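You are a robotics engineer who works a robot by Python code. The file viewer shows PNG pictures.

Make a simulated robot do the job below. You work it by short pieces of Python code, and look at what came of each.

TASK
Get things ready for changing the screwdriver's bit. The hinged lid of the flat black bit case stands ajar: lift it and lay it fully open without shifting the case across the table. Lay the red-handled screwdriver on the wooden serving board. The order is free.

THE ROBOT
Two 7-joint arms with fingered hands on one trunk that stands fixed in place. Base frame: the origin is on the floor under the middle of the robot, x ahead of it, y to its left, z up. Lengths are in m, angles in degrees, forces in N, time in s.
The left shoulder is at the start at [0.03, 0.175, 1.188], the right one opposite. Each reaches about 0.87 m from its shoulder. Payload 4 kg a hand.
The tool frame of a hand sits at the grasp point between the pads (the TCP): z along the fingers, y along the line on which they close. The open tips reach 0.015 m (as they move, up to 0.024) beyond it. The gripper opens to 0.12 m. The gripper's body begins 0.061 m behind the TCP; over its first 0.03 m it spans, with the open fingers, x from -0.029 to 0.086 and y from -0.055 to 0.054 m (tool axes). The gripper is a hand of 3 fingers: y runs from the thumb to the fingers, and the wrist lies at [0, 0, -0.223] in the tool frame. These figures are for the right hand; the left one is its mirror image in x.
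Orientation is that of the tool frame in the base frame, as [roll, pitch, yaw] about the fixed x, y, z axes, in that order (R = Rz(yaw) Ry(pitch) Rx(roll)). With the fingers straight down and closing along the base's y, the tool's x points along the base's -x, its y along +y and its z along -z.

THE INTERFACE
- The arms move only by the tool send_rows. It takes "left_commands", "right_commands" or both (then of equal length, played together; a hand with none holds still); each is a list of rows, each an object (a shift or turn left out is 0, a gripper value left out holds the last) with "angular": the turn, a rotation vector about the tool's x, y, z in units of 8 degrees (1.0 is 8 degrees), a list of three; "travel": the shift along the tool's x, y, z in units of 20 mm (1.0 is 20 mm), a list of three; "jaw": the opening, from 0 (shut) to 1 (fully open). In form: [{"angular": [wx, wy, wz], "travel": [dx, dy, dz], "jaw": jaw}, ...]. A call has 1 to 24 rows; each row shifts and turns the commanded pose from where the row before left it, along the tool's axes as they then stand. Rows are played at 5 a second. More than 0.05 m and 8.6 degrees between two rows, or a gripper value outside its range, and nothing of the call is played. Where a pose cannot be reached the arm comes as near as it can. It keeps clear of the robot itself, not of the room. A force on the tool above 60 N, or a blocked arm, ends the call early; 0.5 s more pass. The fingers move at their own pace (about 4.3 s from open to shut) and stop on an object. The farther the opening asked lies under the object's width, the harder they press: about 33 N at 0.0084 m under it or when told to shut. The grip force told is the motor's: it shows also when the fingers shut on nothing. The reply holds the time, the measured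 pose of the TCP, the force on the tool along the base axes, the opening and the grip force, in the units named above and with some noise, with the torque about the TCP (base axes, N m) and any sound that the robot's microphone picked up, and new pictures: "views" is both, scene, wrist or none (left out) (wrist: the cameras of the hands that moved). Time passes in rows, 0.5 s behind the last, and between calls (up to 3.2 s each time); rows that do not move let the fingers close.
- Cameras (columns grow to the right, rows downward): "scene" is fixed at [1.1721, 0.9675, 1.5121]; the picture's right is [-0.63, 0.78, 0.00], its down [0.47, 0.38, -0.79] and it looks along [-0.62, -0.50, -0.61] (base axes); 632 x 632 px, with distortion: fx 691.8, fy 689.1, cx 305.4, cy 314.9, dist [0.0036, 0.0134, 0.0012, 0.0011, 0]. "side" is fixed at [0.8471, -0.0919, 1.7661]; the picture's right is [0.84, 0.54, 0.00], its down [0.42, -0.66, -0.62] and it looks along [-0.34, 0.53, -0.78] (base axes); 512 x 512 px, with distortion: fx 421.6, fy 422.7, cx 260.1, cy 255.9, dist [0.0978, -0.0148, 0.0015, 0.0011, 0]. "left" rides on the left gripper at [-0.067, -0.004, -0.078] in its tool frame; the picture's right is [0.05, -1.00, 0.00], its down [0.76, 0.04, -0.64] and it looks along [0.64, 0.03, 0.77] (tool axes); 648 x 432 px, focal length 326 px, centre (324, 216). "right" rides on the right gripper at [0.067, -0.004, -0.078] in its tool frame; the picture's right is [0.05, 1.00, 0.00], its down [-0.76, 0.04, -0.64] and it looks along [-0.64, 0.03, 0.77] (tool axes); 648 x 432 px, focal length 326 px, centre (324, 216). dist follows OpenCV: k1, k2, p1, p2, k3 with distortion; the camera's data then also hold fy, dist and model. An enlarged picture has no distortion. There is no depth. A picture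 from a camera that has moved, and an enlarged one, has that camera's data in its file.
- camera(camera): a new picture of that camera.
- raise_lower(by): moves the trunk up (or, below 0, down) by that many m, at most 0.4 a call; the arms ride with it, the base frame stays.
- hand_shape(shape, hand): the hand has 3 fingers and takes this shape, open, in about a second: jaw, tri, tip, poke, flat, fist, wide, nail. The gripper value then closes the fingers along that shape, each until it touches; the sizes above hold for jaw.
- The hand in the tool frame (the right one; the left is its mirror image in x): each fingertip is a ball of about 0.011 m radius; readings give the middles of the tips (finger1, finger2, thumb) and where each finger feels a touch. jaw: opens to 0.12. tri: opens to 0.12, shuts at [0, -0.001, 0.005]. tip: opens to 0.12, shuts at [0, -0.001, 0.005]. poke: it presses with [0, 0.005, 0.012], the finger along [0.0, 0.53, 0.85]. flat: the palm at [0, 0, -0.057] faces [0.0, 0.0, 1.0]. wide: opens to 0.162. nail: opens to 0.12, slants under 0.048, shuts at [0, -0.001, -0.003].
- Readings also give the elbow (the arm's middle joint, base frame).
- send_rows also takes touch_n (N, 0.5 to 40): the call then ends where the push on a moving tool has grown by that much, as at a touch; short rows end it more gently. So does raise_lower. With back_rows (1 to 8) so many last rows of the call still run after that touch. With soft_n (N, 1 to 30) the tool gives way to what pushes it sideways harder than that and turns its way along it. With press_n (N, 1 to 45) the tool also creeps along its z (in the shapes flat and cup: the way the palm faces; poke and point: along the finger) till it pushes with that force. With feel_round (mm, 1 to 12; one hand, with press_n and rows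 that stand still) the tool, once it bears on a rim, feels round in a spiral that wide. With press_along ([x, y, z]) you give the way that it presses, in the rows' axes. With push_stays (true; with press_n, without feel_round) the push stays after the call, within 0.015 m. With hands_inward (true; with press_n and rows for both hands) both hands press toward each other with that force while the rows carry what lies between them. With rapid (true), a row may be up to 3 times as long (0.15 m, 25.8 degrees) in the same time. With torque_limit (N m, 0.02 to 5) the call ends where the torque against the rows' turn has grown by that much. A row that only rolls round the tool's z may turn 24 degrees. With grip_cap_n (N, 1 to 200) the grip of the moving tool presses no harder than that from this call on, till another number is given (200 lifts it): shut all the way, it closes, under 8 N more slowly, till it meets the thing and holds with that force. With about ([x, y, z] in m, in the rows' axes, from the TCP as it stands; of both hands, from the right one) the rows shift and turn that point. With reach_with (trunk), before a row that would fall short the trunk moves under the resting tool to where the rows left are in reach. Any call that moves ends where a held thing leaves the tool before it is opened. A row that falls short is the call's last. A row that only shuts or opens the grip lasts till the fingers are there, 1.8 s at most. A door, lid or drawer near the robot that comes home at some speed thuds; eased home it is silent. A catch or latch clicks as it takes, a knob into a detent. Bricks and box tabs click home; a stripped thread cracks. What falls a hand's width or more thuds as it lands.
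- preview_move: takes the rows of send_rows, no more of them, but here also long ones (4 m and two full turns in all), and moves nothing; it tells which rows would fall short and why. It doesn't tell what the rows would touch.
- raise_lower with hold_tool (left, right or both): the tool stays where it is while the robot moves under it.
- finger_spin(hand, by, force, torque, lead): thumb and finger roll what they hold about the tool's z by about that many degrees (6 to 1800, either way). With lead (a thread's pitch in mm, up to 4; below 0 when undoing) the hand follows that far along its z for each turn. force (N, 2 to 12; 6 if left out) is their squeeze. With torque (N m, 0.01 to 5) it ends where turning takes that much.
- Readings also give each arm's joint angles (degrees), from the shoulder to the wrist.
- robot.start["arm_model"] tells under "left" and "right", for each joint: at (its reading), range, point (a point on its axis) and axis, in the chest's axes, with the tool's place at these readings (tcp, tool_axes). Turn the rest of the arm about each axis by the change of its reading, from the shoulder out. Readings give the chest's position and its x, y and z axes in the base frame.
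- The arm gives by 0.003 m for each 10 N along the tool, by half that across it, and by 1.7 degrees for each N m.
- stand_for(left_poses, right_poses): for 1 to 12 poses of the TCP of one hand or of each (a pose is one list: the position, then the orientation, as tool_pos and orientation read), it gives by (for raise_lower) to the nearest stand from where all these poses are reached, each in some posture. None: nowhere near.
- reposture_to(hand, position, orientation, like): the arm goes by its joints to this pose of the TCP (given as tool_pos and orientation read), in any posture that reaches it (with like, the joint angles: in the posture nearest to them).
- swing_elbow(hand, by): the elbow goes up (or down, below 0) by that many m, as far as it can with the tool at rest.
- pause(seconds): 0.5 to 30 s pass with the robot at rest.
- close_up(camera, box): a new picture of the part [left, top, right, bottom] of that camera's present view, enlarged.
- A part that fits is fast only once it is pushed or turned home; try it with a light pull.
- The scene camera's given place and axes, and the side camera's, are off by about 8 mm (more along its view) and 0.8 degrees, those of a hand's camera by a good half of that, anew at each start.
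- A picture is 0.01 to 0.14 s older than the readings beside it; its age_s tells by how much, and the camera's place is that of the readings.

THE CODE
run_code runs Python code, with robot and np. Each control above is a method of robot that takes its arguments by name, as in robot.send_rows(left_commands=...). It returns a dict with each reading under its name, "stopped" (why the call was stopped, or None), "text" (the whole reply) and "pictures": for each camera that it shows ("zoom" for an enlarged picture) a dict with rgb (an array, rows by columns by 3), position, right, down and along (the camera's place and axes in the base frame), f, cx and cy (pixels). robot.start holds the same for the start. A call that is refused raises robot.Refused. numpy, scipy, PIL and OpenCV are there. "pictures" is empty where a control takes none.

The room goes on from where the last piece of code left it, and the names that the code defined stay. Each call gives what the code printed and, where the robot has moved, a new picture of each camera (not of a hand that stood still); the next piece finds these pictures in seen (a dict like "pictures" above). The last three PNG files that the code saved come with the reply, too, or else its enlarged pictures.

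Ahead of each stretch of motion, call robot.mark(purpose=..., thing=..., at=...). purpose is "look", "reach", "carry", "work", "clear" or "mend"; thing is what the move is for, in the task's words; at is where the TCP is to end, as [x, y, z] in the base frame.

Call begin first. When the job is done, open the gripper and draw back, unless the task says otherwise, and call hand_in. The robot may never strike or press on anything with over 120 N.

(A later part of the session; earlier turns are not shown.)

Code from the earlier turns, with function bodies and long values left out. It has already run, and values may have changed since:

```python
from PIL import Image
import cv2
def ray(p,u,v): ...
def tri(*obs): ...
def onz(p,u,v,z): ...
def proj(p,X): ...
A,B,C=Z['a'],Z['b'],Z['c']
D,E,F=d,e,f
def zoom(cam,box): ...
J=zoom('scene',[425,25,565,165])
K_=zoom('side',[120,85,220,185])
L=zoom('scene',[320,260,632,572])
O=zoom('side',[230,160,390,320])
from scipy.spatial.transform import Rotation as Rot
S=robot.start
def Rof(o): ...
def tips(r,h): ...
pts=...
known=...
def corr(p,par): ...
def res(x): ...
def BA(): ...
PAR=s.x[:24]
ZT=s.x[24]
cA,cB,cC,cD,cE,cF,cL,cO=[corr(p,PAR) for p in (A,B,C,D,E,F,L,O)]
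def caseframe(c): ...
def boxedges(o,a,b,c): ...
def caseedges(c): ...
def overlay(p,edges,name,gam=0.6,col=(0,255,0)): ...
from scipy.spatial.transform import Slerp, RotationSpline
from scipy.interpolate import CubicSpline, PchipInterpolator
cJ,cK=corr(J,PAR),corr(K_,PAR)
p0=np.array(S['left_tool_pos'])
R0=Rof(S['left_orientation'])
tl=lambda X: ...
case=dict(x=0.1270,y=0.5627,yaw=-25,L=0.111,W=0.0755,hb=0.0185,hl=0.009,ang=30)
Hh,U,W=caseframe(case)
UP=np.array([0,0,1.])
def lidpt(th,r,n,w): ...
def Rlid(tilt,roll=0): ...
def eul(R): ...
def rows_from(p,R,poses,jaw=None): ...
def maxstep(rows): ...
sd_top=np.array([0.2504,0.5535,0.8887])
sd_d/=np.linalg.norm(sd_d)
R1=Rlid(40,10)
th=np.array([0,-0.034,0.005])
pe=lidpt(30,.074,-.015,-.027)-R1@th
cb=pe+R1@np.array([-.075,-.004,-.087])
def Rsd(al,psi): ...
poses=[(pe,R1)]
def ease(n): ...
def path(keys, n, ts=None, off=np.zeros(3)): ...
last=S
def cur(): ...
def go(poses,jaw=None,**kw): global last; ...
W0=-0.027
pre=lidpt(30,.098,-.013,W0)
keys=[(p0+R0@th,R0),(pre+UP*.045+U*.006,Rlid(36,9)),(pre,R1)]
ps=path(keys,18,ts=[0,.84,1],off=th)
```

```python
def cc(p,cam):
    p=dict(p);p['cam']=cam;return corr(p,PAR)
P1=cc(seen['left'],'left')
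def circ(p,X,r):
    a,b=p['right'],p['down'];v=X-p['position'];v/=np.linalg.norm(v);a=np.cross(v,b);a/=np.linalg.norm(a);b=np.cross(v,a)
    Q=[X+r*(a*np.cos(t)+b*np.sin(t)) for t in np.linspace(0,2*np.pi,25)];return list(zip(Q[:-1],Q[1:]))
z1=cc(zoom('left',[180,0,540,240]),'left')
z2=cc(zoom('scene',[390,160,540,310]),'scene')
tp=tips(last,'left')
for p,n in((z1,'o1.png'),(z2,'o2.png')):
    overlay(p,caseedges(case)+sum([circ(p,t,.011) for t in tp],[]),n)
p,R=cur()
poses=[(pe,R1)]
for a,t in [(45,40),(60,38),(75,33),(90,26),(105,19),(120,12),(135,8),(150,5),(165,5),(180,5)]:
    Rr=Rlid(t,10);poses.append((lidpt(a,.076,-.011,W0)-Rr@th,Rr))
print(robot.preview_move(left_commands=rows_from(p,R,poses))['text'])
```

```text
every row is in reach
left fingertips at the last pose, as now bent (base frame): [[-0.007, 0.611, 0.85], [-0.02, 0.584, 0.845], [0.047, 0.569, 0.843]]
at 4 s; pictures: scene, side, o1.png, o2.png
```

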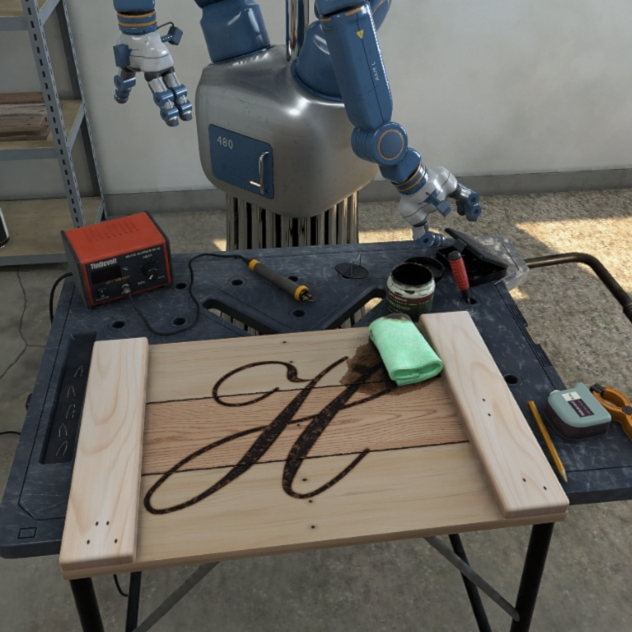

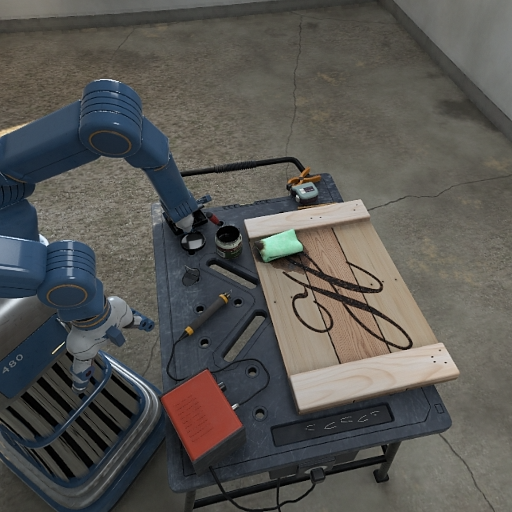

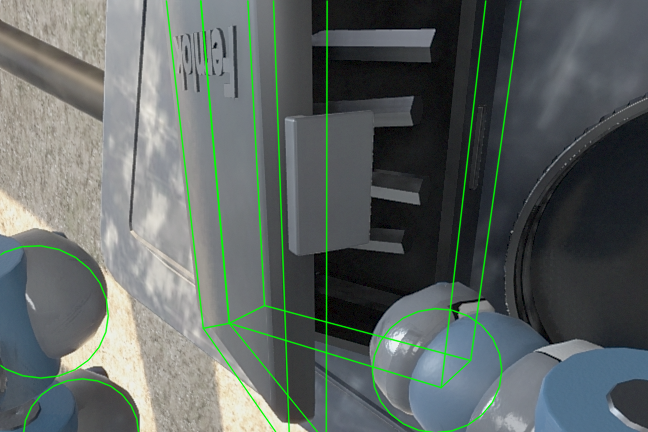

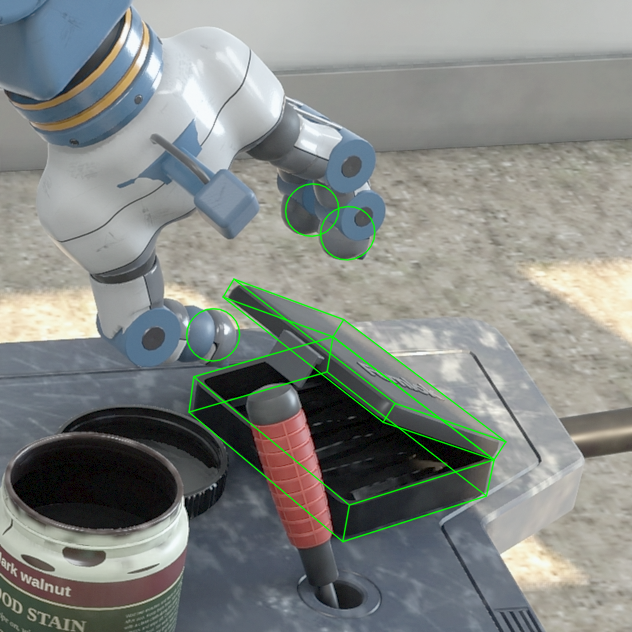

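```python
def raw(p,cam):
    p=dict(p);p['cam']=cam;return p
rP1=raw(robot.camera(camera='left')['pictures']['left'],'left')
rz1=raw(zoom('left',[180,0,540,240]),'left');rz2=raw(zoom('scene',[390,160,540,310]),'scene')
SL=S['pictures']['left']
pts=pts[:11]
pts[5]=([(D,505,200),(E,22,117),(C,281,372),(rz1,131,230)],1)
pts+=[([(D,193,165),(E,194,175),(rz1,297,253)],0),([(D,222,259),(E,259,189),(rz1,372,112)],0),([(D,162,214),(E,206,211),(rz1,368,244)],0),([(D,251,207),(E,247,154),(rz1,295,117)],0),
 ([(rP1,544,226),(rz2,153,337)],0),([(rP1,64,198),(rz2,351,166)],0),([(rP1,151,146),(rz2,364,217)],0),
 ([(SL,561,230),(J,159,361),(K_,189,360)],0),([(SL,20,209),(J,442,447),(K_,357,249)],0),([(SL,51,158),(J,456,518),(K_,373,277)],0)]
known0=list(known)
for dz in (0,.002,.004):
    known=[(p,u,v,X-UP*dz) for p,u,v,X in known0]
    s=BA();print(dz,s.cost,s.x[24]);print(s.x[:24].reshape(4,6)[:3]);X=s.x[25:].reshape(-1,3)
    print('tab',X[11:15]);p,R=cur();print('discs',(X[15:18]-p)@R, tl(X[18:21]))
overlay(z1,[], 'o1.png')
```

```text
0 11.14948063697205 0.8098737231668709
[[ 0.0017  0.0023 -0.0023 -0.0027  0.0076  0.0045]
 [ 0.0006 -0.0004 -0.0032  0.0046 -0.0044 -0.0021]
 [ 0.0026  0.0034 -0.0014 -0.0009  0.0005  0.001 ]]
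tab [[0.1805 0.5249 0.8737]
 [0.1966 0.543  0.8601]
 [0.1871 0.5212 0.8605]
 [0.1906 0.5461 0.8738]]
discs [[-0.0134 -0.0539 -0.0278]
 [-0.027   0.0493 -0.0271]
 [-0.0262  0.0406 -0.0035]] [[-0.0138 -0.0554 -0.0296]
 [-0.0266  0.0584 -0.0303]
 [-0.0256  0.0677 -0.0072]]
0.002 13.6380517658513 0.8079241927198384
[[ 0.0021  0.0031 -0.001  -0.0031  0.0076  0.0037]
 [ 0.0014  0.0007 -0.0015  0.0048 -0.0055 -0.0027]
 [ 0.0033  0.0028  0.0004 -0.0017 -0.0001  0.0008]]
tab [[0.1796 0.5247 0.8718]
 [0.1957 0.5429 0.8582]
 [0.1862 0.5211 0.8586]
 [0.1897 0.546  0.872 ]]
discs [[-0.0125 -0.0546 -0.026 ]
 [-0.0264  0.0485 -0.0256]
 [-0.0256  0.0399 -0.002 ]] [[-0.0132 -0.0558 -0.028 ]
 [-0.0258  0.058  -0.0285]
 [-0.0248  0.0674 -0.0054]]
0.004 18.65467412006191 0.805972353140201
[[ 0.0025  0.0039  0.0004 -0.0035  0.0076  0.0028]
 [ 0.0021  0.0018  0.0002  0.005  -0.0067 -0.0033]
 [ 0.004   0.0022  0.0021 -0.0026 -0.0007  0.0007]]
tab [[0.1787 0.5245 0.8699]
 [0.1948 0.5427 0.8563]
 [0.1853 0.5209 0.8567]
 [0.1889 0.5458 0.8701]]
discs [[-0.0116 -0.0553 -0.0242]
 [-0.0258  0.0478 -0.0242]
 [-0.0249  0.0392 -0.0006]] [[-0.0126 -0.0562 -0.0264]
 [-0.025   0.0577 -0.0268]
 [-0.0239  0.067  -0.0036]]
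at 4 s; pictures: o1.png
```

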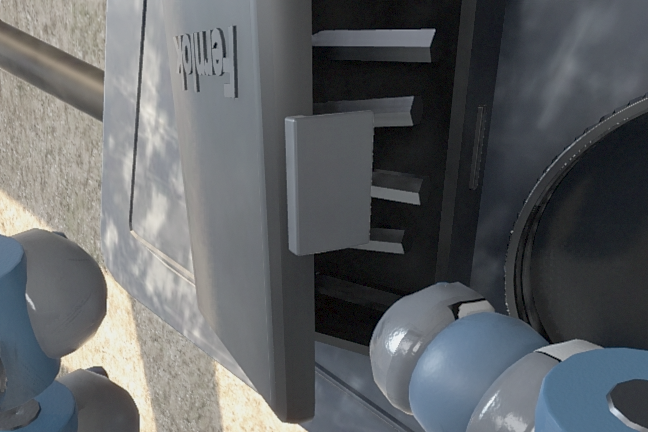

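```python
known=known0;s=BA();PAR=s.x[:24];ZT=s.x[24]
case=dict(x=0.1255,y=0.5628,yaw=-25,L=0.110,W=0.075,hb=0.0185,hl=0.009,ang=30)
Hh,U,W=caseframe(case)
z1,z2,cD,cE=[corr(p,PAR) for p in (rz1,rz2,D,E)]
p,R=cur()
X,e=tri((z1,435,349),(z2,215,333));print('thumb ball',(X-p)@R,e)
for q,n in((z1,'o1.png'),(z2,'o2.png'),(cD,'o3.png')):
    overlay(q,caseedges(case)+(sum([circ(q,t,.011) for t in tp],[]) if q is not cD else []),n)
print('sd top',tri((cD,170,269),(cE,370,173)))
print('sd black bottom',tri((cD,258,577),(cE,444,249)))
```

```text
thumb ball [-0.0046 -0.0337 -0.0006] [0.0007, 0.0007]
sd top (array([0.2491, 0.5539, 0.8881]), [0.0004, 0.0004])
sd black bottom (array([0.2515, 0.5899, 0.814 ]), [0.0002, 0.0002])
at 4 s; pictures: o1.png, o2.png, o3.png
```

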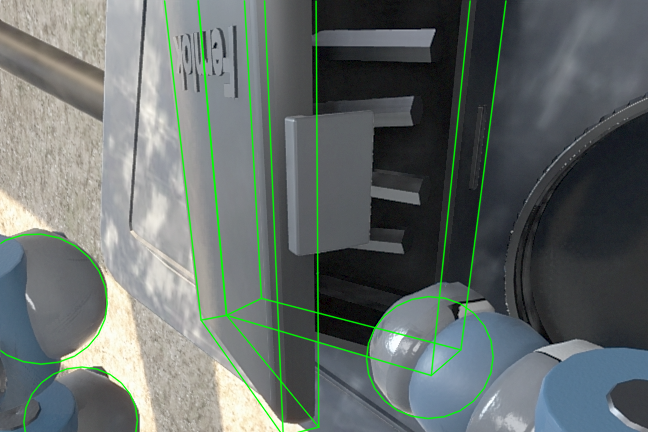

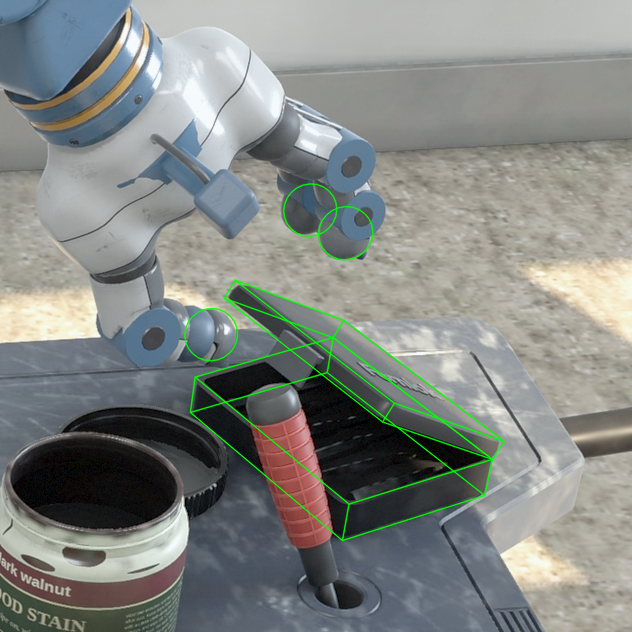

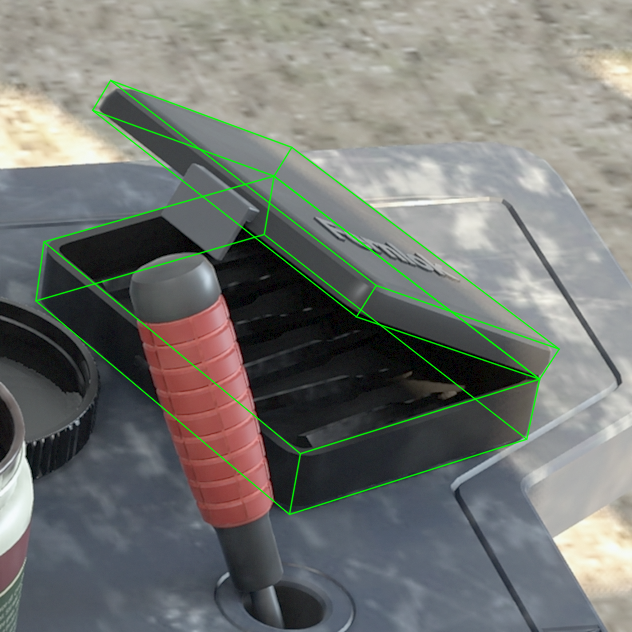

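```python
th=np.array([0,-0.0343,0.003])
tiltf=PchipInterpolator([20,45,60,90,120,150,190],[40,40,37,25,12,6,5])
rf=PchipInterpolator([20,45,90,150,190],[.072,.0725,.075,.075,.074])
def arcpose(a):
    Rr=Rlid(float(tiltf(a)),10);return (lidpt(a,float(rf(a)),-.011,W0)-Rr@th,Rr)
ps=[(lidpt(30,r,n,W0)-R1@th,R1) for r,n in [(.095,-.013),(.089,-.015),(.082,-.016),(.076,-.0155),(.0725,-.0135)]]
ps+=[arcpose(a) for a in (31,35,40,46,52,58,64,70,75,78,80)]
robot.mark(purpose='work',thing='lid of the bit case',at=list(map(float,arcpose(180)[0])))
go(ps)
z1=cc(zoom('left',[144,0,576,288]),'left');z2=cc(zoom('scene',[410,170,550,310]),'scene')
for q,n in((z1,'o1.png'),(z2,'o2.png')): overlay(q,caseedges(dict(case,ang=80)),n)
```

```text
max step (np.float64(0.008113419391324702), np.float64(2.1661257142857138))
t: 7.6
left_tool_pos: [0.1106, 0.5389, 0.9191]
left_orientation: [149.7, 8.5, -119.9]
left_wrist_force: [0.5, 0.4, 0.0]
left_moment: [0.04, 0.01, -0.02]
left_grip_width: 0.0452
left_grasp_force: 0.0
left_shape: jaw
left_fingertips: [[-0.0148, 0.0342, 0.0056], [0.0144, 0.033, 0.0051], [-0.0003, -0.0351, 0.0047]]
left_touch: [-, -, [0.0001, -0.0235, 0.0059]]
left_joint angles: [8.5, 44.9, -64.3, 130.1, -43.9, 3.2, 144.4]
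left_elbow: [0.2694, 0.3166, 1.3771]
left joints allow a turn about the tool's z of: [350.0, -150.0]
trunk travel left (down, up): [-0.249, 0.291]
chest position: [0.0004, -0.0004, 1.1868]
chest axes: [[1.0, 0.0, -0.0002], [0.0, 1.0, -0.0001], [0.0002, 0.0001, 1.0]]
err [ 0.0009 -0.0009 -0.0004] 0.5800060122387984
at 8 s; pictures: scene, left, side, o1.png, o2.png
```

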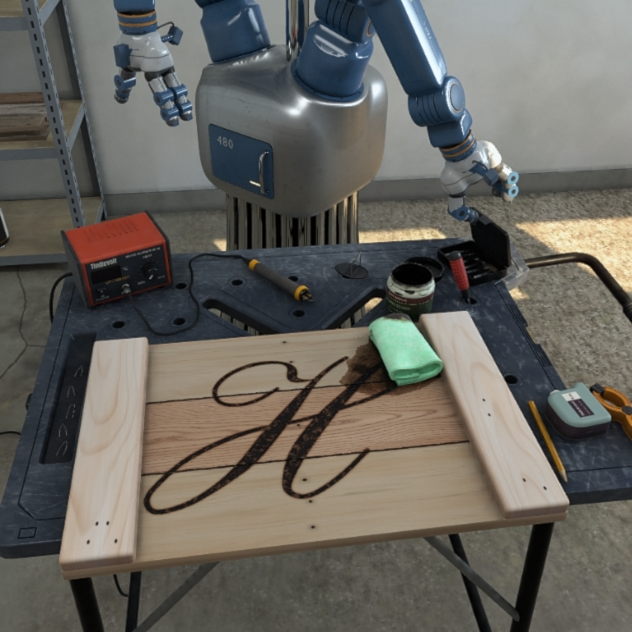

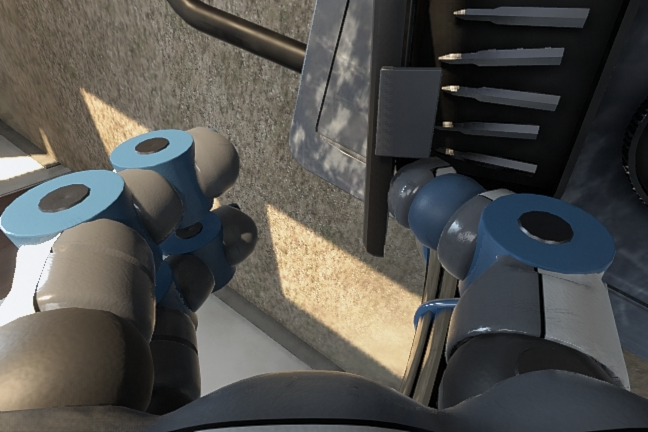

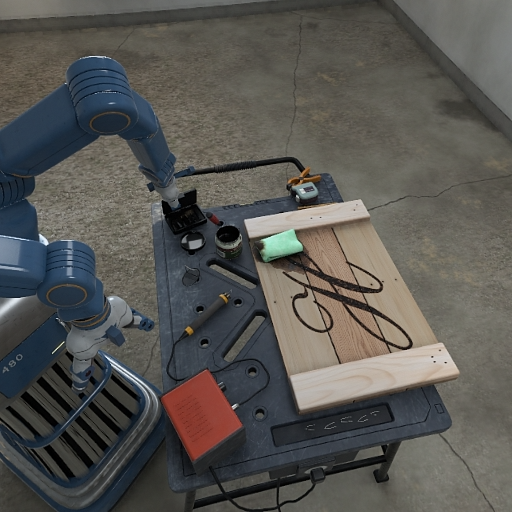

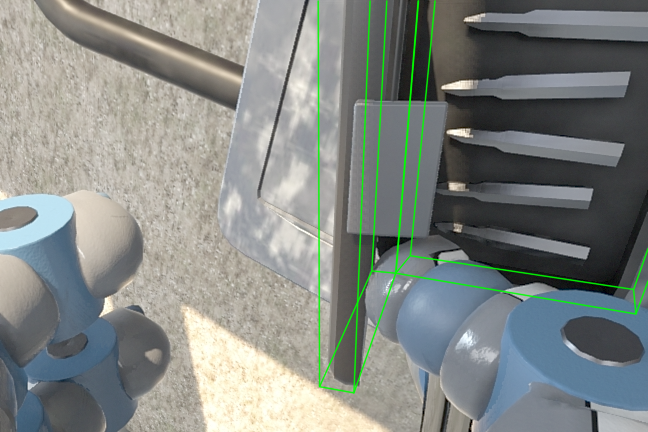

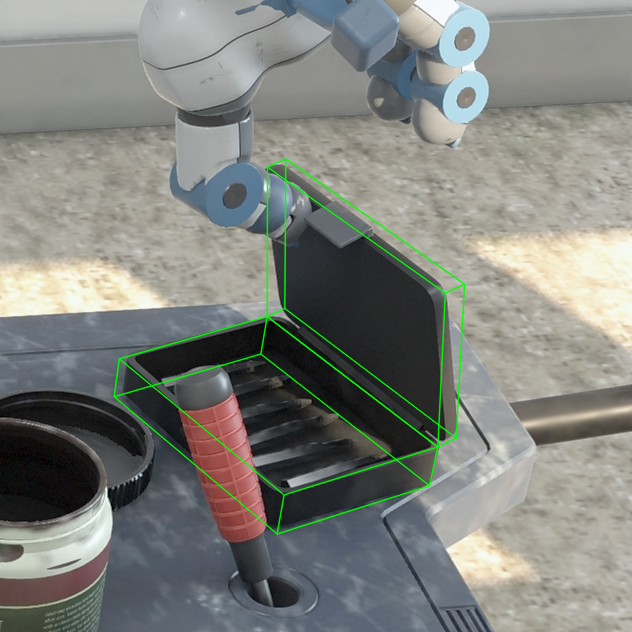

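```python
rf=PchipInterpolator([20,45,80,150,190],[.072,.0725,.0745,.074,.073])
ps=[arcpose(a) for a in (82,86,91,97,103,109,115,121,127,133,139,145,150,153.5,155)]
p,R=cur();print(robot.preview_move(left_commands=rows_from(p,R,ps))['text'])
go(ps)
z1=cc(zoom('left',[144,0,576,288]),'left');z2=cc(zoom('scene',[425,180,565,320]),'scene');z3=cc(zoom('side',[140,170,230,260]),'side')
for q,n in((z1,'o1.png'),(z2,'o2.png'),(z3,'o3.png')): overlay(q,caseedges(dict(case,ang=155)),n)
```

```text
every row is in reach
left fingertips at the last pose, as now bent (base frame): [[0.002, 0.607, 0.878], [-0.01, 0.58, 0.872], [0.058, 0.565, 0.869]]
max step (np.float64(0.008846093060001465), np.float64(2.9086792982456204))
t: 11.0
left_tool_pos: [0.0269, 0.5789, 0.8771]
left_orientation: [174.4, 9.8, -116.1]
left_wrist_force: [0.0, -0.8, 0.7]
left_moment: [-0.01, -0.01, 0.04]
left_grip_width: 0.0465
left_grasp_force: 0.1
left_shape: jaw
left_fingertips: [[-0.0148, 0.0342, 0.0056], [0.0145, 0.034, 0.0047], [-0.0005, -0.0344, 0.0031]]
left_touch: [-, -, [0.0067, -0.0373, 0.0177]]
left_joint angles: [84.8, 26.7, -6.3, 122.6, -72.4, -2.1, 137.9]
left_elbow: [0.0432, 0.4407, 1.3878]
left joints allow a turn about the tool's z of: [330.0, -190.0]
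trunk travel left (down, up): [-0.249, 0.291]
chest position: [0.0009, 0.0007, 1.1876]
chest axes: [[1.0, 0.0, -0.0005], [0.0, 1.0, 0.0], [0.0005, 0.0, 1.0]]
err [0.0002 0.0004 0.0011] 0.3299121955500776
at 11 s; pictures: scene, left, side, o1.png, o2.png, o3.png
```

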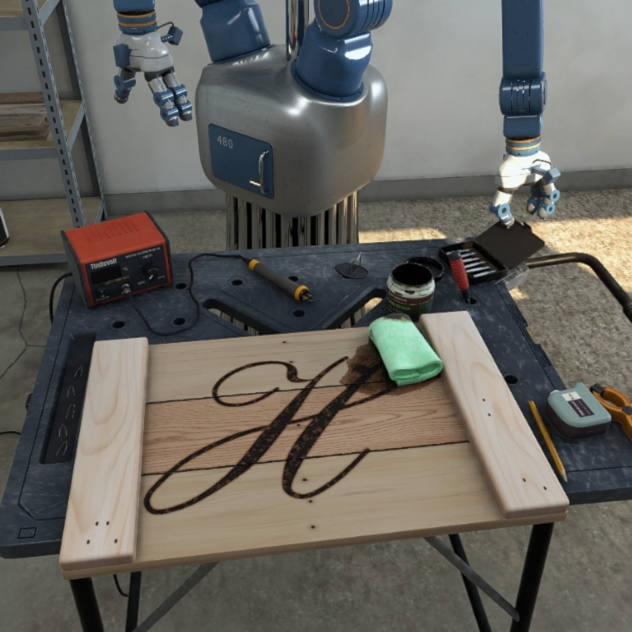

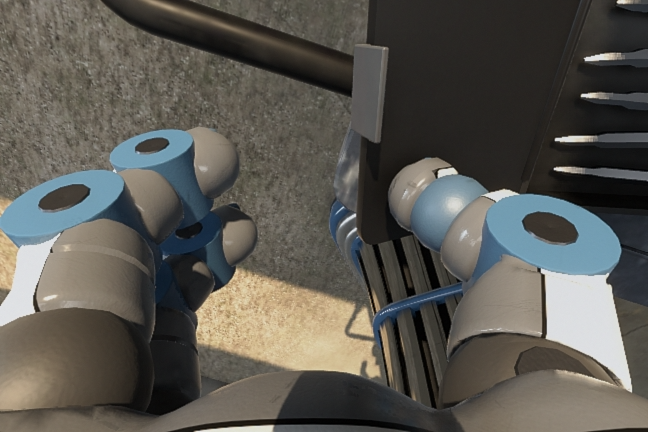

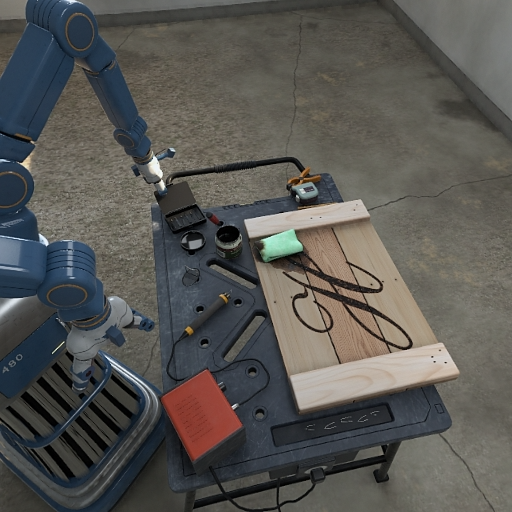

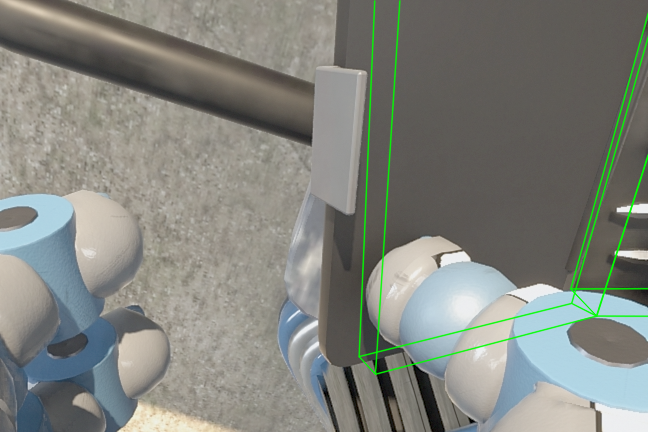

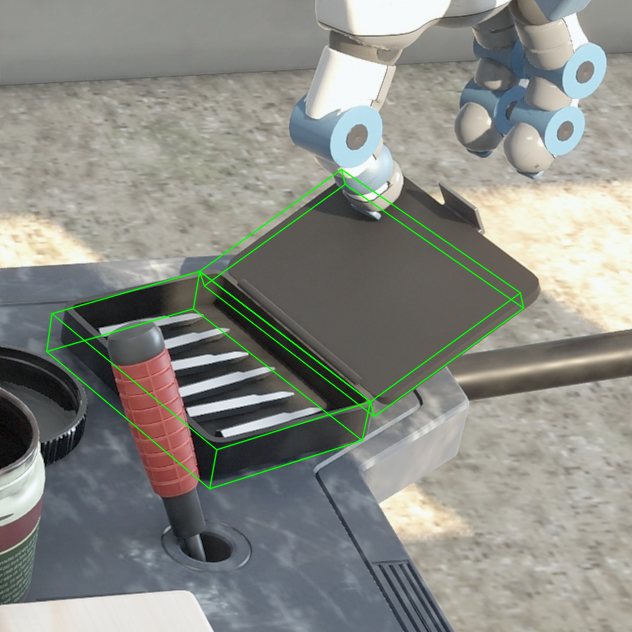

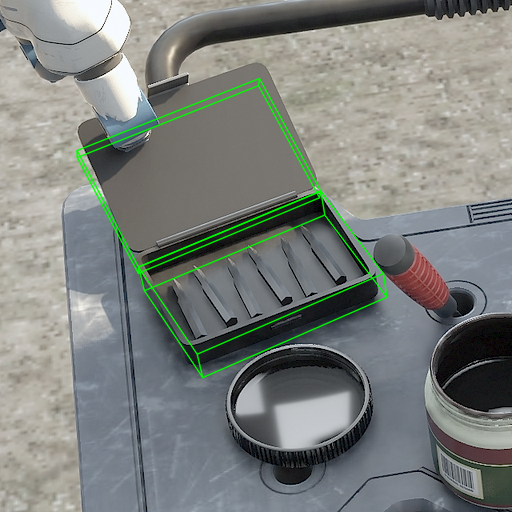

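```python
a2=cc(zoom('scene',[435,205,550,320]),'scene');b2=cc(zoom('side',[148,172,218,242]),'side')
overlay(a2,[],'o1.png');overlay(b2,[],'o2.png');overlay(cE,[],'o3.png')
```

```text
at 11 s; pictures: o1.png, o2.png, o3.png
```

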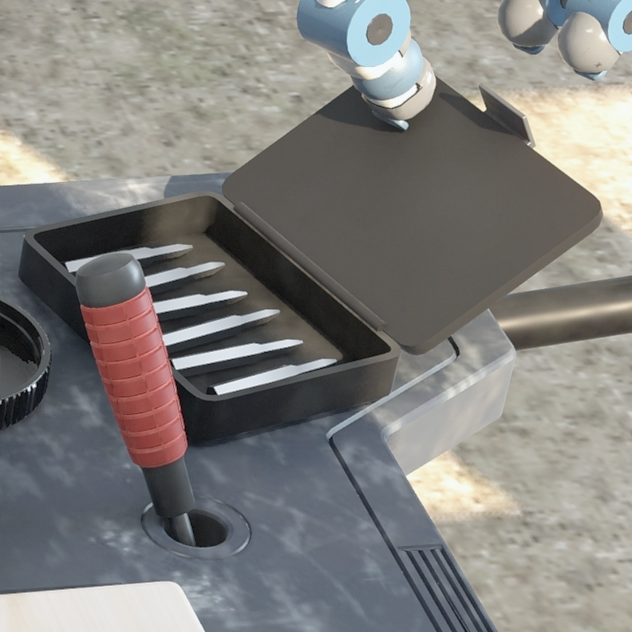

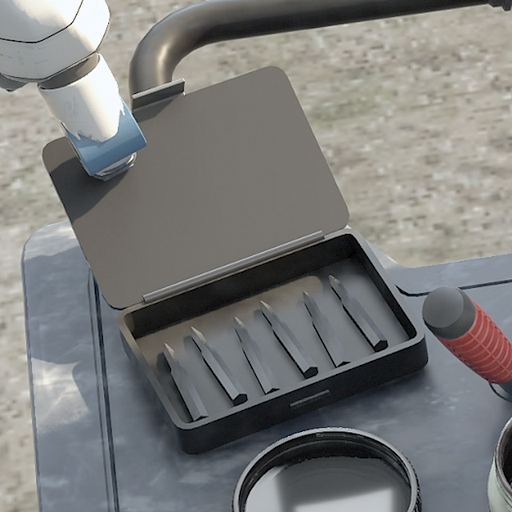

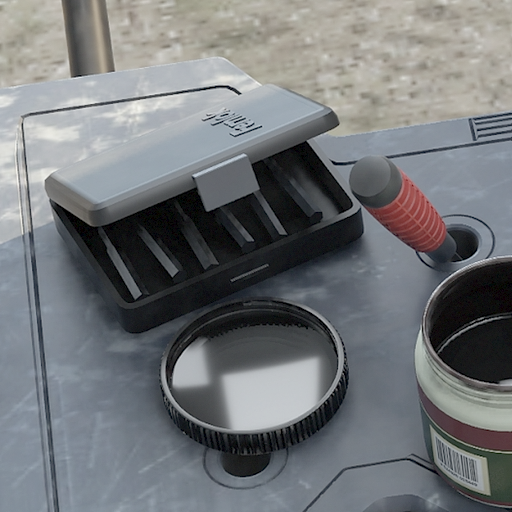

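```python
def cf(X): 
    X=X-Hh;return np.array([X@U,X@W,X[2]])
def T(nm,*o):
    X,e=tri(*o);print(nm,X,cf(X),e);return X
T('front far before',(cD,50,244),(cE,128,309))
T('front near before',(cD,298,455),(cE,360,206))
f1=T('front far now',(a2,26,234),(b2,184,428))
f2=T('front near now',(a2,202,400),(b2,424,336))
r1=T('rear far now',(a2,210,193),(b2,119,315))
r2=T('rear near now',(a2,398,351),(b2,352,228))
h1=T('pin far',(a2,238,204),(b2,143,298))
h2=T('pin near',(a2,382,327),(b2,324,235))
l2=T('lid near front',(a2,601,207),(b2,280,68))
l3=T('lid near hinge',(a2,414,348),(b2,348,222))
print(np.degrees(np.arctan2(*(cf(l2)-cf(l3))[[2,0]])),np.degrees(np.arctan2(*(h2-h1)[[1,0]])),np.degrees(np.arctan2(*(f2-f1)[[1,0]])))
print('thumb',cf(tips(last,'left')[2]))
```

```text
front far before [0.1712 0.4831 0.8282] [ 0.0751 -0.0529 -0.0002] [0.0007, 0.0007]
front near before [0.2162 0.5805 0.8277] [ 0.0748  0.0544 -0.0007] [0.0003, 0.0003]
front far now [0.1624 0.4836 0.8293] [ 0.0669 -0.0562  0.0009] [0.0002, 0.0002]
front near now [0.2141 0.5775 0.8296] [0.0741 0.0508 0.0012] [0.0004, 0.0004]
rear far now [0.0967 0.5188 0.8279] [-0.0075 -0.052  -0.0004] [0.0001, 0.0001]
rear near now [0.1473 0.6132 0.8283] [-0.0015  0.0549 -0.0001] [0.0003, 0.0003]
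pin far [0.1    0.5309 0.8297] [-0.0096 -0.0397  0.0013] [0.0001, 0.0001]
pin near [0.1397 0.6032 0.829 ] [-0.0042  0.0426  0.0007] [0.0003, 0.0003]
lid near front [0.086  0.6472 0.8659] [-0.0715  0.0598  0.0375] [0.0004, 0.0004]
lid near hinge [0.1424 0.6162 0.8277] [-0.0072  0.0555 -0.0007] [0.0002, 0.0002]
149.28454969900102 61.25561859718237 61.17933243033231
thumb [-0.0622 -0.0261  0.0425]
at 11 s; pictures: none, as the robot has not moved
```

```python
p,R=cur()
ps=path([(p,R),(p-UP*.015+U*.0005,R)],5)
go(ps)
a2=cc(zoom('scene',[435,205,550,320]),'scene');b2=cc(zoom('side',[148,172,218,242]),'side')
overlay(a2,[],'o1.png');overlay(b2,[],'o2.png')
```

```text
max step (np.float64(0.00415430602628169), np.float64(3.975693351829397e-16))
t: 12.4
left_tool_pos: [0.0271, 0.5796, 0.8605]
left_orientation: [174.4, 9.8, -116.1]
left_wrist_force: [0.2, 0.0, 1.2]
left_moment: [-0.02, -0.02, -0.03]
left_grip_width: 0.0465
left_grasp_force: 0.1
left_shape: jaw
left_fingertips: [[-0.0148, 0.0342, 0.0056], [0.0145, 0.034, 0.0047], [-0.0002, -0.0343, 0.0033]]
left_touch: [-, -, [0.0064, -0.0358, 0.0171]]
left_joint angles: [77.7, 30.1, -14.8, 121.7, -66.8, -6.3, 134.5]
left_elbow: [0.0592, 0.4512, 1.3774]
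left joints allow a turn about the tool's z of: [340.0, -200.0]
trunk travel left (down, up): [-0.249, 0.291]
chest position: [0.0006, 0.0008, 1.1875]
chest axes: [[1.0, 0.0, -0.0003], [0.0, 1.0, -0.0001], [0.0003, 0.0001, 1.0]]
err [-0.0003  0.0009 -0.0016] 3.975693351829397e-16
at 12 s; pictures: scene, left, side, o1.png, o2.png
```

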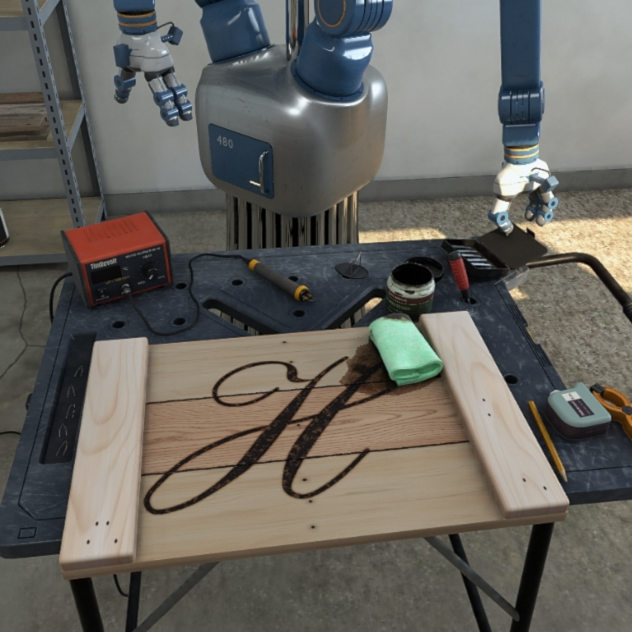

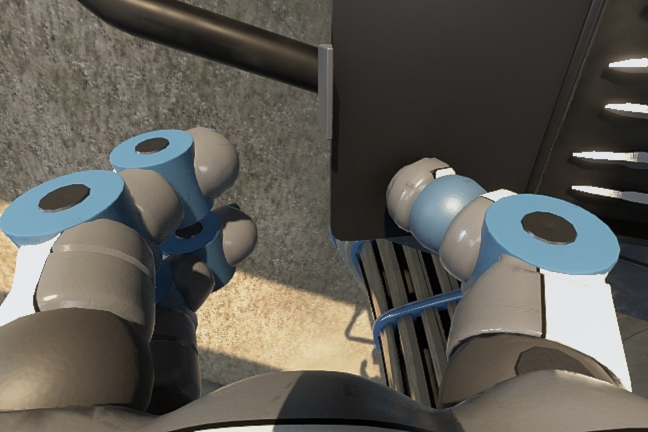

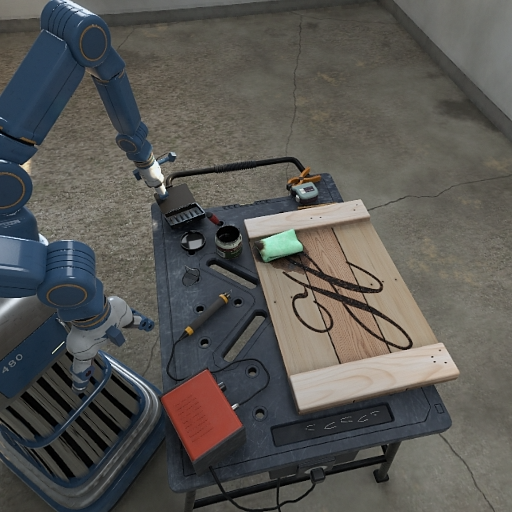

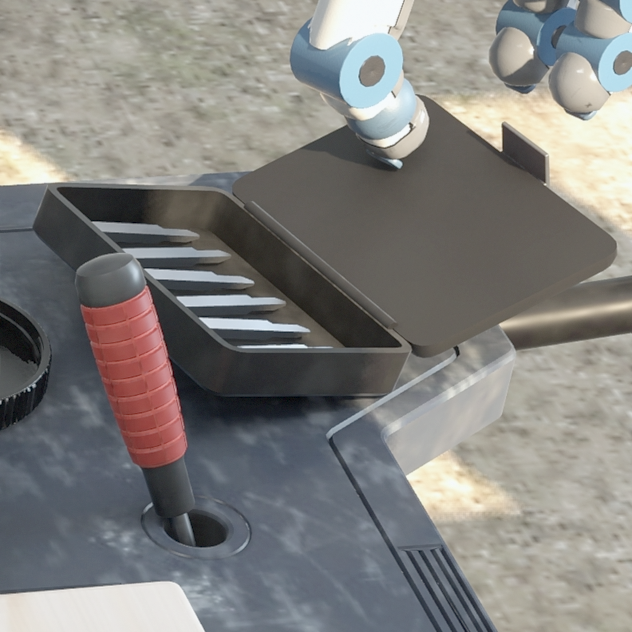

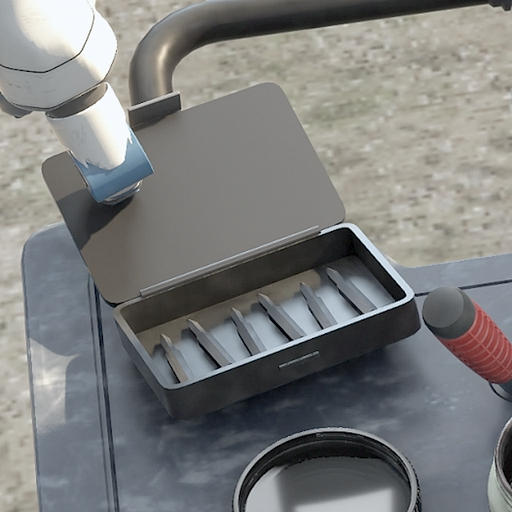

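```python
def ang(a,b):
    v=a-b;return np.degrees(np.arcsin(v[2]/np.linalg.norm(v)))
print('before base',ang(f1,r1),ang(f2,r2),'lid',180-ang(l2,l3))
F1=T('front far now',(a2,50,185),(b2,165,393))
F2=T('front near now',(a2,234,351),(b2,413,296))
R1_=T('rear far now',(a2,220,188),(b2,115,310))
R2_=T('rear near now',(a2,408,348),(b2,350,223))
H1=T('pin far',(a2,248,203),(b2,140,292))
H2=T('pin near',(a2,394,326),(b2,319,229))
L2=T('lid near front',(a2,616,246),(b2,276,84))
L3=T('lid near hinge',(a2,424,349),(b2,343,216))
L1=T('lid far front',(a2,422,96),(b2,43,161))
L0=T('lid far hinge',(a2,233,186),(b2,109,302))
print('now base',ang(F1,R1_),ang(F2,R2_),'lid',180-ang(L2,L3),180-ang(L1,L0))
r=robot.close_up(camera='scene',box=[470,235,530,295])
overlay(cc(r['pictures']['zoom'],'scene'),[],'o1.png')
overlay(cc(zoom('left',[420,0,648,230]),'left'),[],'o2.png')
```

```text
before base 1.0176905848443842 0.9867045693087965 lid 149.33947842649692
front far now [0.1539 0.4853 0.8446] [ 0.0584 -0.0583  0.0162] [0.0009, 0.0009]
front near now [0.2069 0.582  0.8461] [0.0657 0.0518 0.0177] [0.0, 0.0]
rear far now [0.0931 0.5203 0.8284] [-0.0114 -0.0522 -0.    ] [0.0003, 0.0003]
rear near now [0.1446 0.6151 0.8287] [-0.0048  0.0555  0.0003] [0.0001, 0.0001]
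pin far [0.0965 0.5331 0.8293] [-0.0137 -0.0392  0.001 ] [0.0003, 0.0003]
pin near [0.135  0.6055 0.8281] [-0.0095  0.0427 -0.0003] [0.0001, 0.0001]
lid near front [0.0765 0.6522 0.8484] [-0.0822  0.0603  0.02  ] [0.0003, 0.0003]
lid near hinge [0.138  0.6183 0.8264] [-0.0121  0.0556 -0.0019] [0.0004, 0.0004]
lid far front [0.0232 0.5591 0.8476] [-0.0912 -0.0466  0.0192] [0.0001, 0.0001]
lid far hinge [0.0876 0.5228 0.8277] [-0.0174 -0.0523 -0.0007] [0.0001, 0.0001]
now base 13.043658775520202 13.881441954074742 lid 162.6349201110242 164.929096475484
at 12 s; pictures: o1.png, o2.png
```

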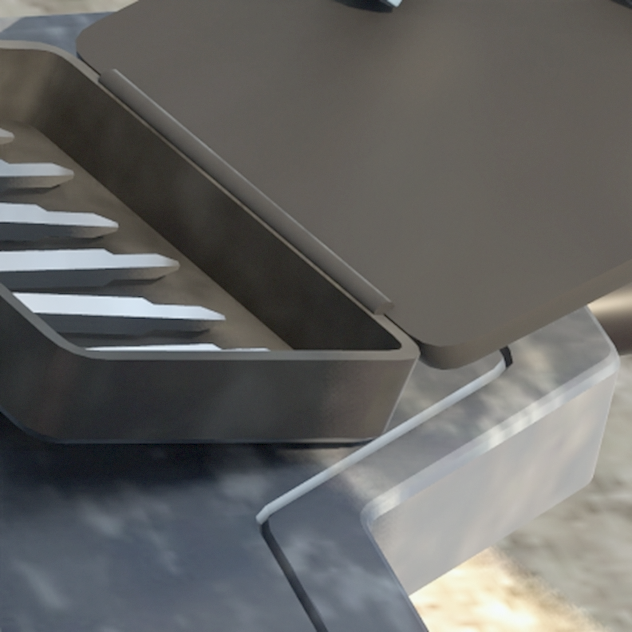

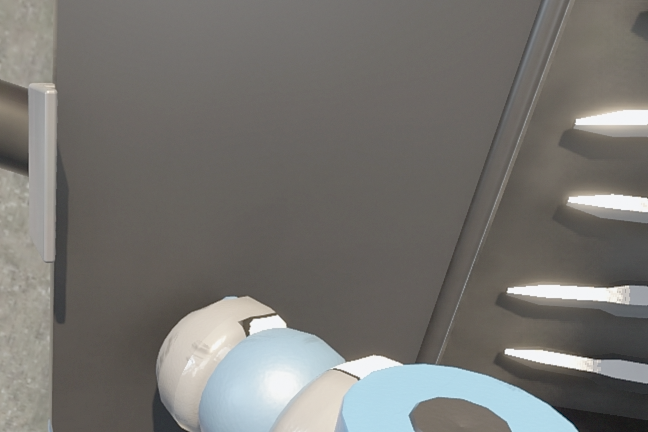

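```python
from scipy.ndimage import map_coordinates, gaussian_filter
a3=cc(zoom('scene',[466,225,556,315]),'scene')
overlay(a3,[],'o1.png')
import os;print(sorted(os.listdir('.')))
```

```text
['.link', '.mark', '.new', '.shown', 'now.json', 'o1.png', 'o2.png', 'o3.png', 'pics', 'printed.txt']
at 12 s; pictures: o1.png
```

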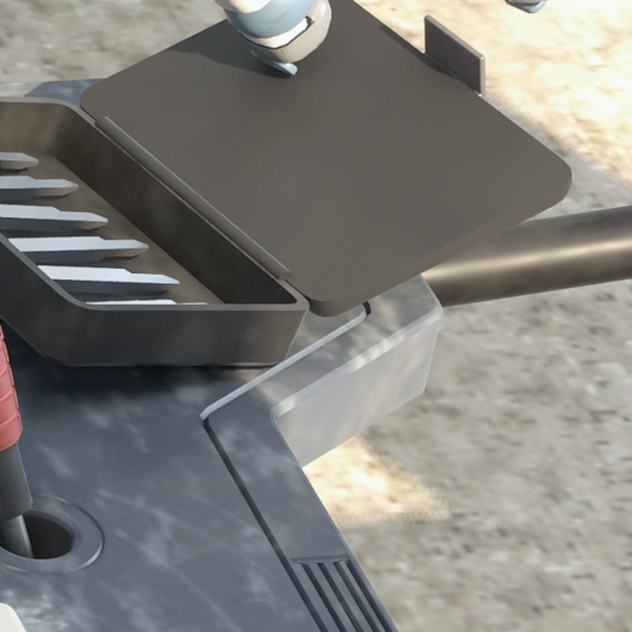

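```python
def edgefit(p,a,b,hw=4,sign=0):
    g=gaussian_filter((p['rgb'].astype(float).mean(2)/255)**.6,0.8);a=np.array(a,float);b=np.array(b,float)
    t=(b-a)/np.linalg.norm(b-a);n=np.array([-t[1],t[0]]);o=np.arange(-hw,hw+.01,.1);S_=np.linspace(0,1,40);off=[]
    for s_ in S_:
        Q=a+(b-a)*s_+o[:,None]*n;v=np.gradient(map_coordinates(g,[Q[:,1],Q[:,0]],order=3))
        off.append(o[np.argmax(np.abs(v) if sign==0 else v*sign)])
    off=np.array(off);k=np.ones(40,bool)
    for _ in range(3):
        c=np.polyfit(S_[k],off[k],1);e=off-np.polyval(c,S_);k=np.abs(e)<max(.3,2*e[k].std())
    return a+n*c[1],b+n*(c[0]+c[1]),e[k].std()
def slope(p,a,b,hdir,**k):
    a,b,e=edgefit(p,a,b,**k);N_=np.cross(ray(p,*a)[1],ray(p,*b)[1]);v=np.cross(N_,hdir);u=np.cross(hdir,UP)
    return round(float((np.degrees(np.arctan2(v[2],v@u))+5)%180-5),2),round(float(e),2)
hd=lambda y:np.array([np.cos(np.radians(y)),np.sin(np.radians(y)),0])
print('flat  ',[slope(z2,a,b,hd(61.2),sign=sg) for a,b,sg in [((230,252),(325,190),-1),((485,341),(530,308),1),((235,443),(360,410),-1),((80,298),(190,274),0)]])
print('tilted',[slope(a2,a,b,hd(61.4),sign=sg) for a,b,sg in [((255,170),(340,126),-1),((585,281),(606,269),1),((245,353),(395,353),-1),((65,184),(205,186),0)]])
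```

```text
flat   [(151.41, 0.16), (150.88, 0.05), (0.71, 0.07), (-0.35, 1.94)]
tilted [(164.72, 0.08), (163.62, 0.07), (14.51, 0.03), (14.51, 0.09)]
at 12 s; pictures: none, as the robot has not moved
```

```python
cL,cO,cS=[corr(p,PAR) for p in (L,O,S['pictures']['scene'])]
sd_top=tri((cD,170,269),(cE,370,173))[0];sd_b=tri((cD,258,577),(cE,444,249))[0]
sd_d=(sd_b-sd_top)/np.linalg.norm(sd_b-sd_top);print(sd_top,sd_d)
c0=onz(cL,204,110,.845);c1=onz(cL,376,505,.845);e2=(c1-c0)/np.linalg.norm(c1-c0);e1=np.cross(e2,UP);print(c0,e1,e2)
ZB=.828
for uv in [(42,245),(55,205),(80,175),(100,275),(160,280),(240,262),(105,160),(160,255)]:
    X=onz(cL,*uv,ZB)-c0;print('stain',round(X@e1,3),round(X@e2,3))
gp=np.array([0,0,.005])
Rg=Rsd(75,5);pg=sd_top+sd_d*.031-Rg@gp
print(Rg,pg)
p,R=cur()
up=path([(p,R),(p+UP*.03,R)],8)
keys=[up[-1],(np.array([.13,.605,.925]),Slerp([0,1],Rot.from_matrix([R,Rg]))(.5).as_matrix()),(pg-Rg[:,2]*.06,Rg),(pg-Rg[:,2]*.035,Rg)]
ap=path(keys,16)
for q,Q in ap:
    t=q+Q@th;v=t-sd_top;s_=np.clip(v@sd_d,0,.08);print(q,t,round(np.linalg.norm(v-s_*sd_d)-.022,3))
rows=rows_from(p,R,up+ap);print(maxstep(rows))
print(robot.preview_move(left_commands=rows)['text'])
def Rplace(tilt,dirn):
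    Rb=np.array([-dirn,np.cross(-UP,-dirn),-UP]).T
    return Rot.from_rotvec(np.cross(dirn,UP)*np.radians(tilt)).as_matrix()@Rb
Rp=Rplace(10,e2);pp=c0+e1*.19+e2*.08;pp[2]=ZB+.02;print(Rp,pp)
print(robot.preview_move(left_commands=rows_from(p,R,[up[-1]]+ap[3::4]+[(pg,Rg),(pg-sd_d*.05,Rg),(pg-sd_d*.11,Rg),(pp+UP*.1,Rp),(pp,Rp)]))['text'])
```

```text
[0.2491 0.5539 0.8881] [ 0.029   0.4379 -0.8986]
[0.3797 0.5709 0.845 ] [ 0.7214 -0.6925  0.    ] [0.6925 0.7214 0.    ]
stain 0.149 0.118
stain 0.132 0.076
stain 0.107 0.045
stain 0.114 0.153
stain 0.074 0.164
stain 0.014 0.153
stain 0.084 0.03
stain 0.068 0.139
[[-0.0208 -0.9992  0.0344]
 [-0.6556 -0.0123 -0.755 ]
 [ 0.7548 -0.0382 -0.6548]] [0.2499 0.5712 0.8635]
[0.0318 0.5811 0.8934] [0.0628 0.5674 0.8874] 0.165
[0.0401 0.5838 0.8982] [0.0713 0.5703 0.8927] 0.157
[0.0515 0.5873 0.9043] [0.083  0.5743 0.8994] 0.146
[0.0657 0.5913 0.9109] [0.0976 0.579  0.9067] 0.133
[0.0822 0.5956 0.9171] [0.1145 0.5841 0.9136] 0.118
[0.1006 0.5998 0.9219] [0.1333 0.5893 0.9192] 0.103
[0.1203 0.6035 0.9247] [0.1534 0.5941 0.9226] 0.087
[0.1418 0.6066 0.9248] [0.1752 0.5984 0.9233] 0.071
[0.1681 0.6095 0.9233] [0.2018 0.6025 0.9222] 0.054
[0.1952 0.6122 0.9205] [0.2291 0.6064 0.9196] 0.042
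[0.2188 0.6143 0.9165] [0.2529 0.6097 0.9158] 0.04
[0.2358 0.6157 0.9117] [0.27   0.6122 0.9111] 0.044
[0.2452 0.6164 0.9067] [0.2795 0.6139 0.9061] 0.047
[0.248  0.616  0.9018] [0.2823 0.6142 0.9011] 0.046
[0.2485 0.6053 0.8925] [0.2829 0.6035 0.8919] 0.035
[0.2487 0.5976 0.8864] [0.283  0.5958 0.8857] 0.028
(np.float64(0.02738756396789475), np.float64(6.063569111768672))
left hand would fall short: row 22 (row 22: joint 6 at its end (1 is at the shoulder); short by 0.005 m and 3.0 degrees; another posture of the arm reaches the last pose; with reach_with the robot looks for a place from which the rows are in reach)
left fingertips at the last pose, as now bent (base frame): [[0.215, 0.603, 0.872], [0.214, 0.583, 0.895], [0.282, 0.595, 0.888]]
[[-0.682  -0.7214  0.1203]
 [-0.7105  0.6925  0.1253]
 [-0.1736  0.     -0.9848]] [0.5722 0.4971 0.848 ]
every row is in reach
left fingertips at the last pose, as now bent (base frame): [[0.558, 0.531, 0.848], [0.538, 0.51, 0.842], [0.597, 0.473, 0.847]]
at 12 s; pictures: scene, side
```

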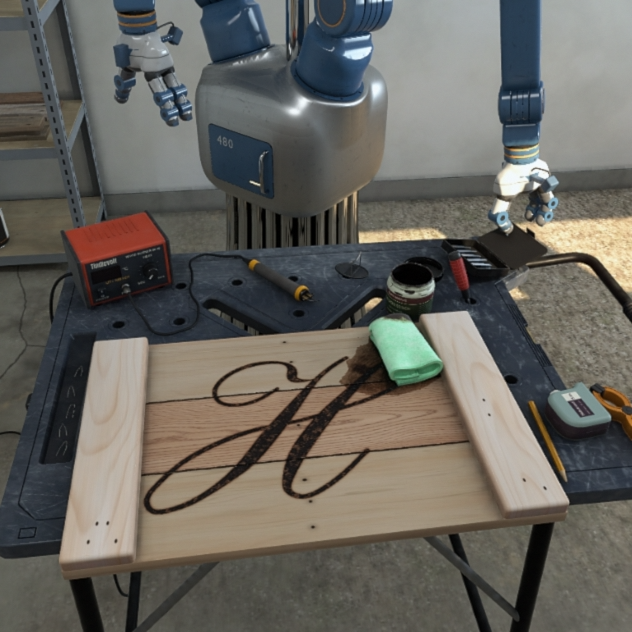

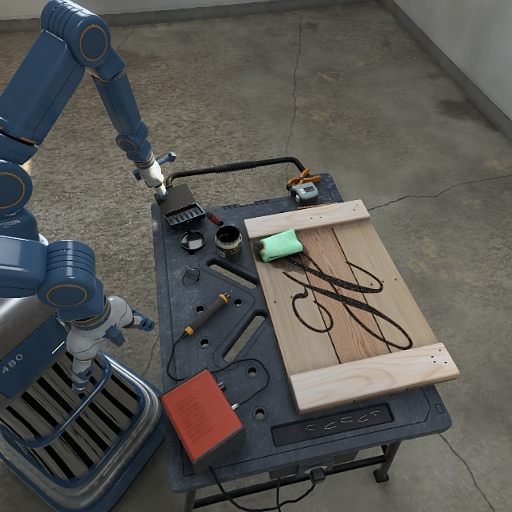

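```python
p,R=cur()
up=[(p+UP*h,R) for h in (.001,.0035,.0065,.0095,.0125,.015,.0175,.021,.026,.030)]
robot.mark(purpose='clear',thing='lid of the bit case',at=list(map(float,up[-1][0])))
go(up)
a4=cc(zoom('scene',[435,205,550,320]),'scene');b4=cc(zoom('side',[148,172,218,242]),'side')
overlay(a4,caseedges(case)[:12],'o1.png');overlay(b4,caseedges(case)[:12],'o2.png')
p,R=cur()
for al,psi in [(72,12),(68,12),(65,12)]:
    Rg=Rsd(al,psi);pg=sd_top+sd_d*.030-Rg@gp
    keys=[(p,R),(np.array([.13,.60,.922]),Slerp([0,1],Rot.from_matrix([R,Rg]))(.5).as_matrix()),(pg-Rg[:,2]*.05,Rg),(pg-Rg[:,2]*.032,Rg)]
    ap=path(keys,14)
    print(al,psi,robot.preview_move(left_commands=rows_from(p,R,ap+[(pg-Rg[:,2]*.016,Rg),(pg,Rg)]+[(pg-sd_d*h,Rg) for h in np.linspace(.015,.12,8)]))['text'])
```

```text
max step (np.float64(0.0050000000000000044), np.float64(0.0))
t: 14.8
left_tool_pos: [0.0263, 0.5766, 0.8912]
left_orientation: [174.4, 9.9, -116.1]
left_wrist_force: [-0.1, -0.2, 0.2]
left_moment: [0.03, 0.01, 0.0]
left_grip_width: 0.0457
left_grasp_force: 0.1
left_shape: jaw
left_fingertips: [[-0.0148, 0.0342, 0.0056], [0.0145, 0.034, 0.0047], [-0.0002, -0.0343, 0.0033]]
left_joint angles: [96.4, 24.1, 7.3, 123.4, -70.7, 3.6, 133.8]
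left_elbow: [0.0149, 0.4282, 1.3995]
left joints allow a turn about the tool's z of: [320.0, -190.0]
trunk travel left (down, up): [-0.249, 0.291]
chest position: [0.0005, 0.0007, 1.1875]
chest axes: [[1.0, 0.0, -0.0001], [0.0, 1.0, 0.0], [0.0001, 0.0, 1.0]]
err [-0.0008 -0.003   0.0007] 0.09999999999999884
72 12 every row is in reach
left fingertips at the last pose, as now bent (base frame): [[0.213, 0.522, 0.956], [0.214, 0.501, 0.977], [0.28, 0.521, 0.974]]
68 12 every row is in reach
left fingertips at the last pose, as now bent (base frame): [[0.213, 0.523, 0.956], [0.214, 0.501, 0.976], [0.28, 0.522, 0.974]]
65 12 every row is in reach
left fingertips at the last pose, as now bent (base frame): [[0.213, 0.524, 0.957], [0.214, 0.5, 0.975], [0.28, 0.522, 0.974]]
at 15 s; pictures: scene, left, side, o1.png, o2.png
```

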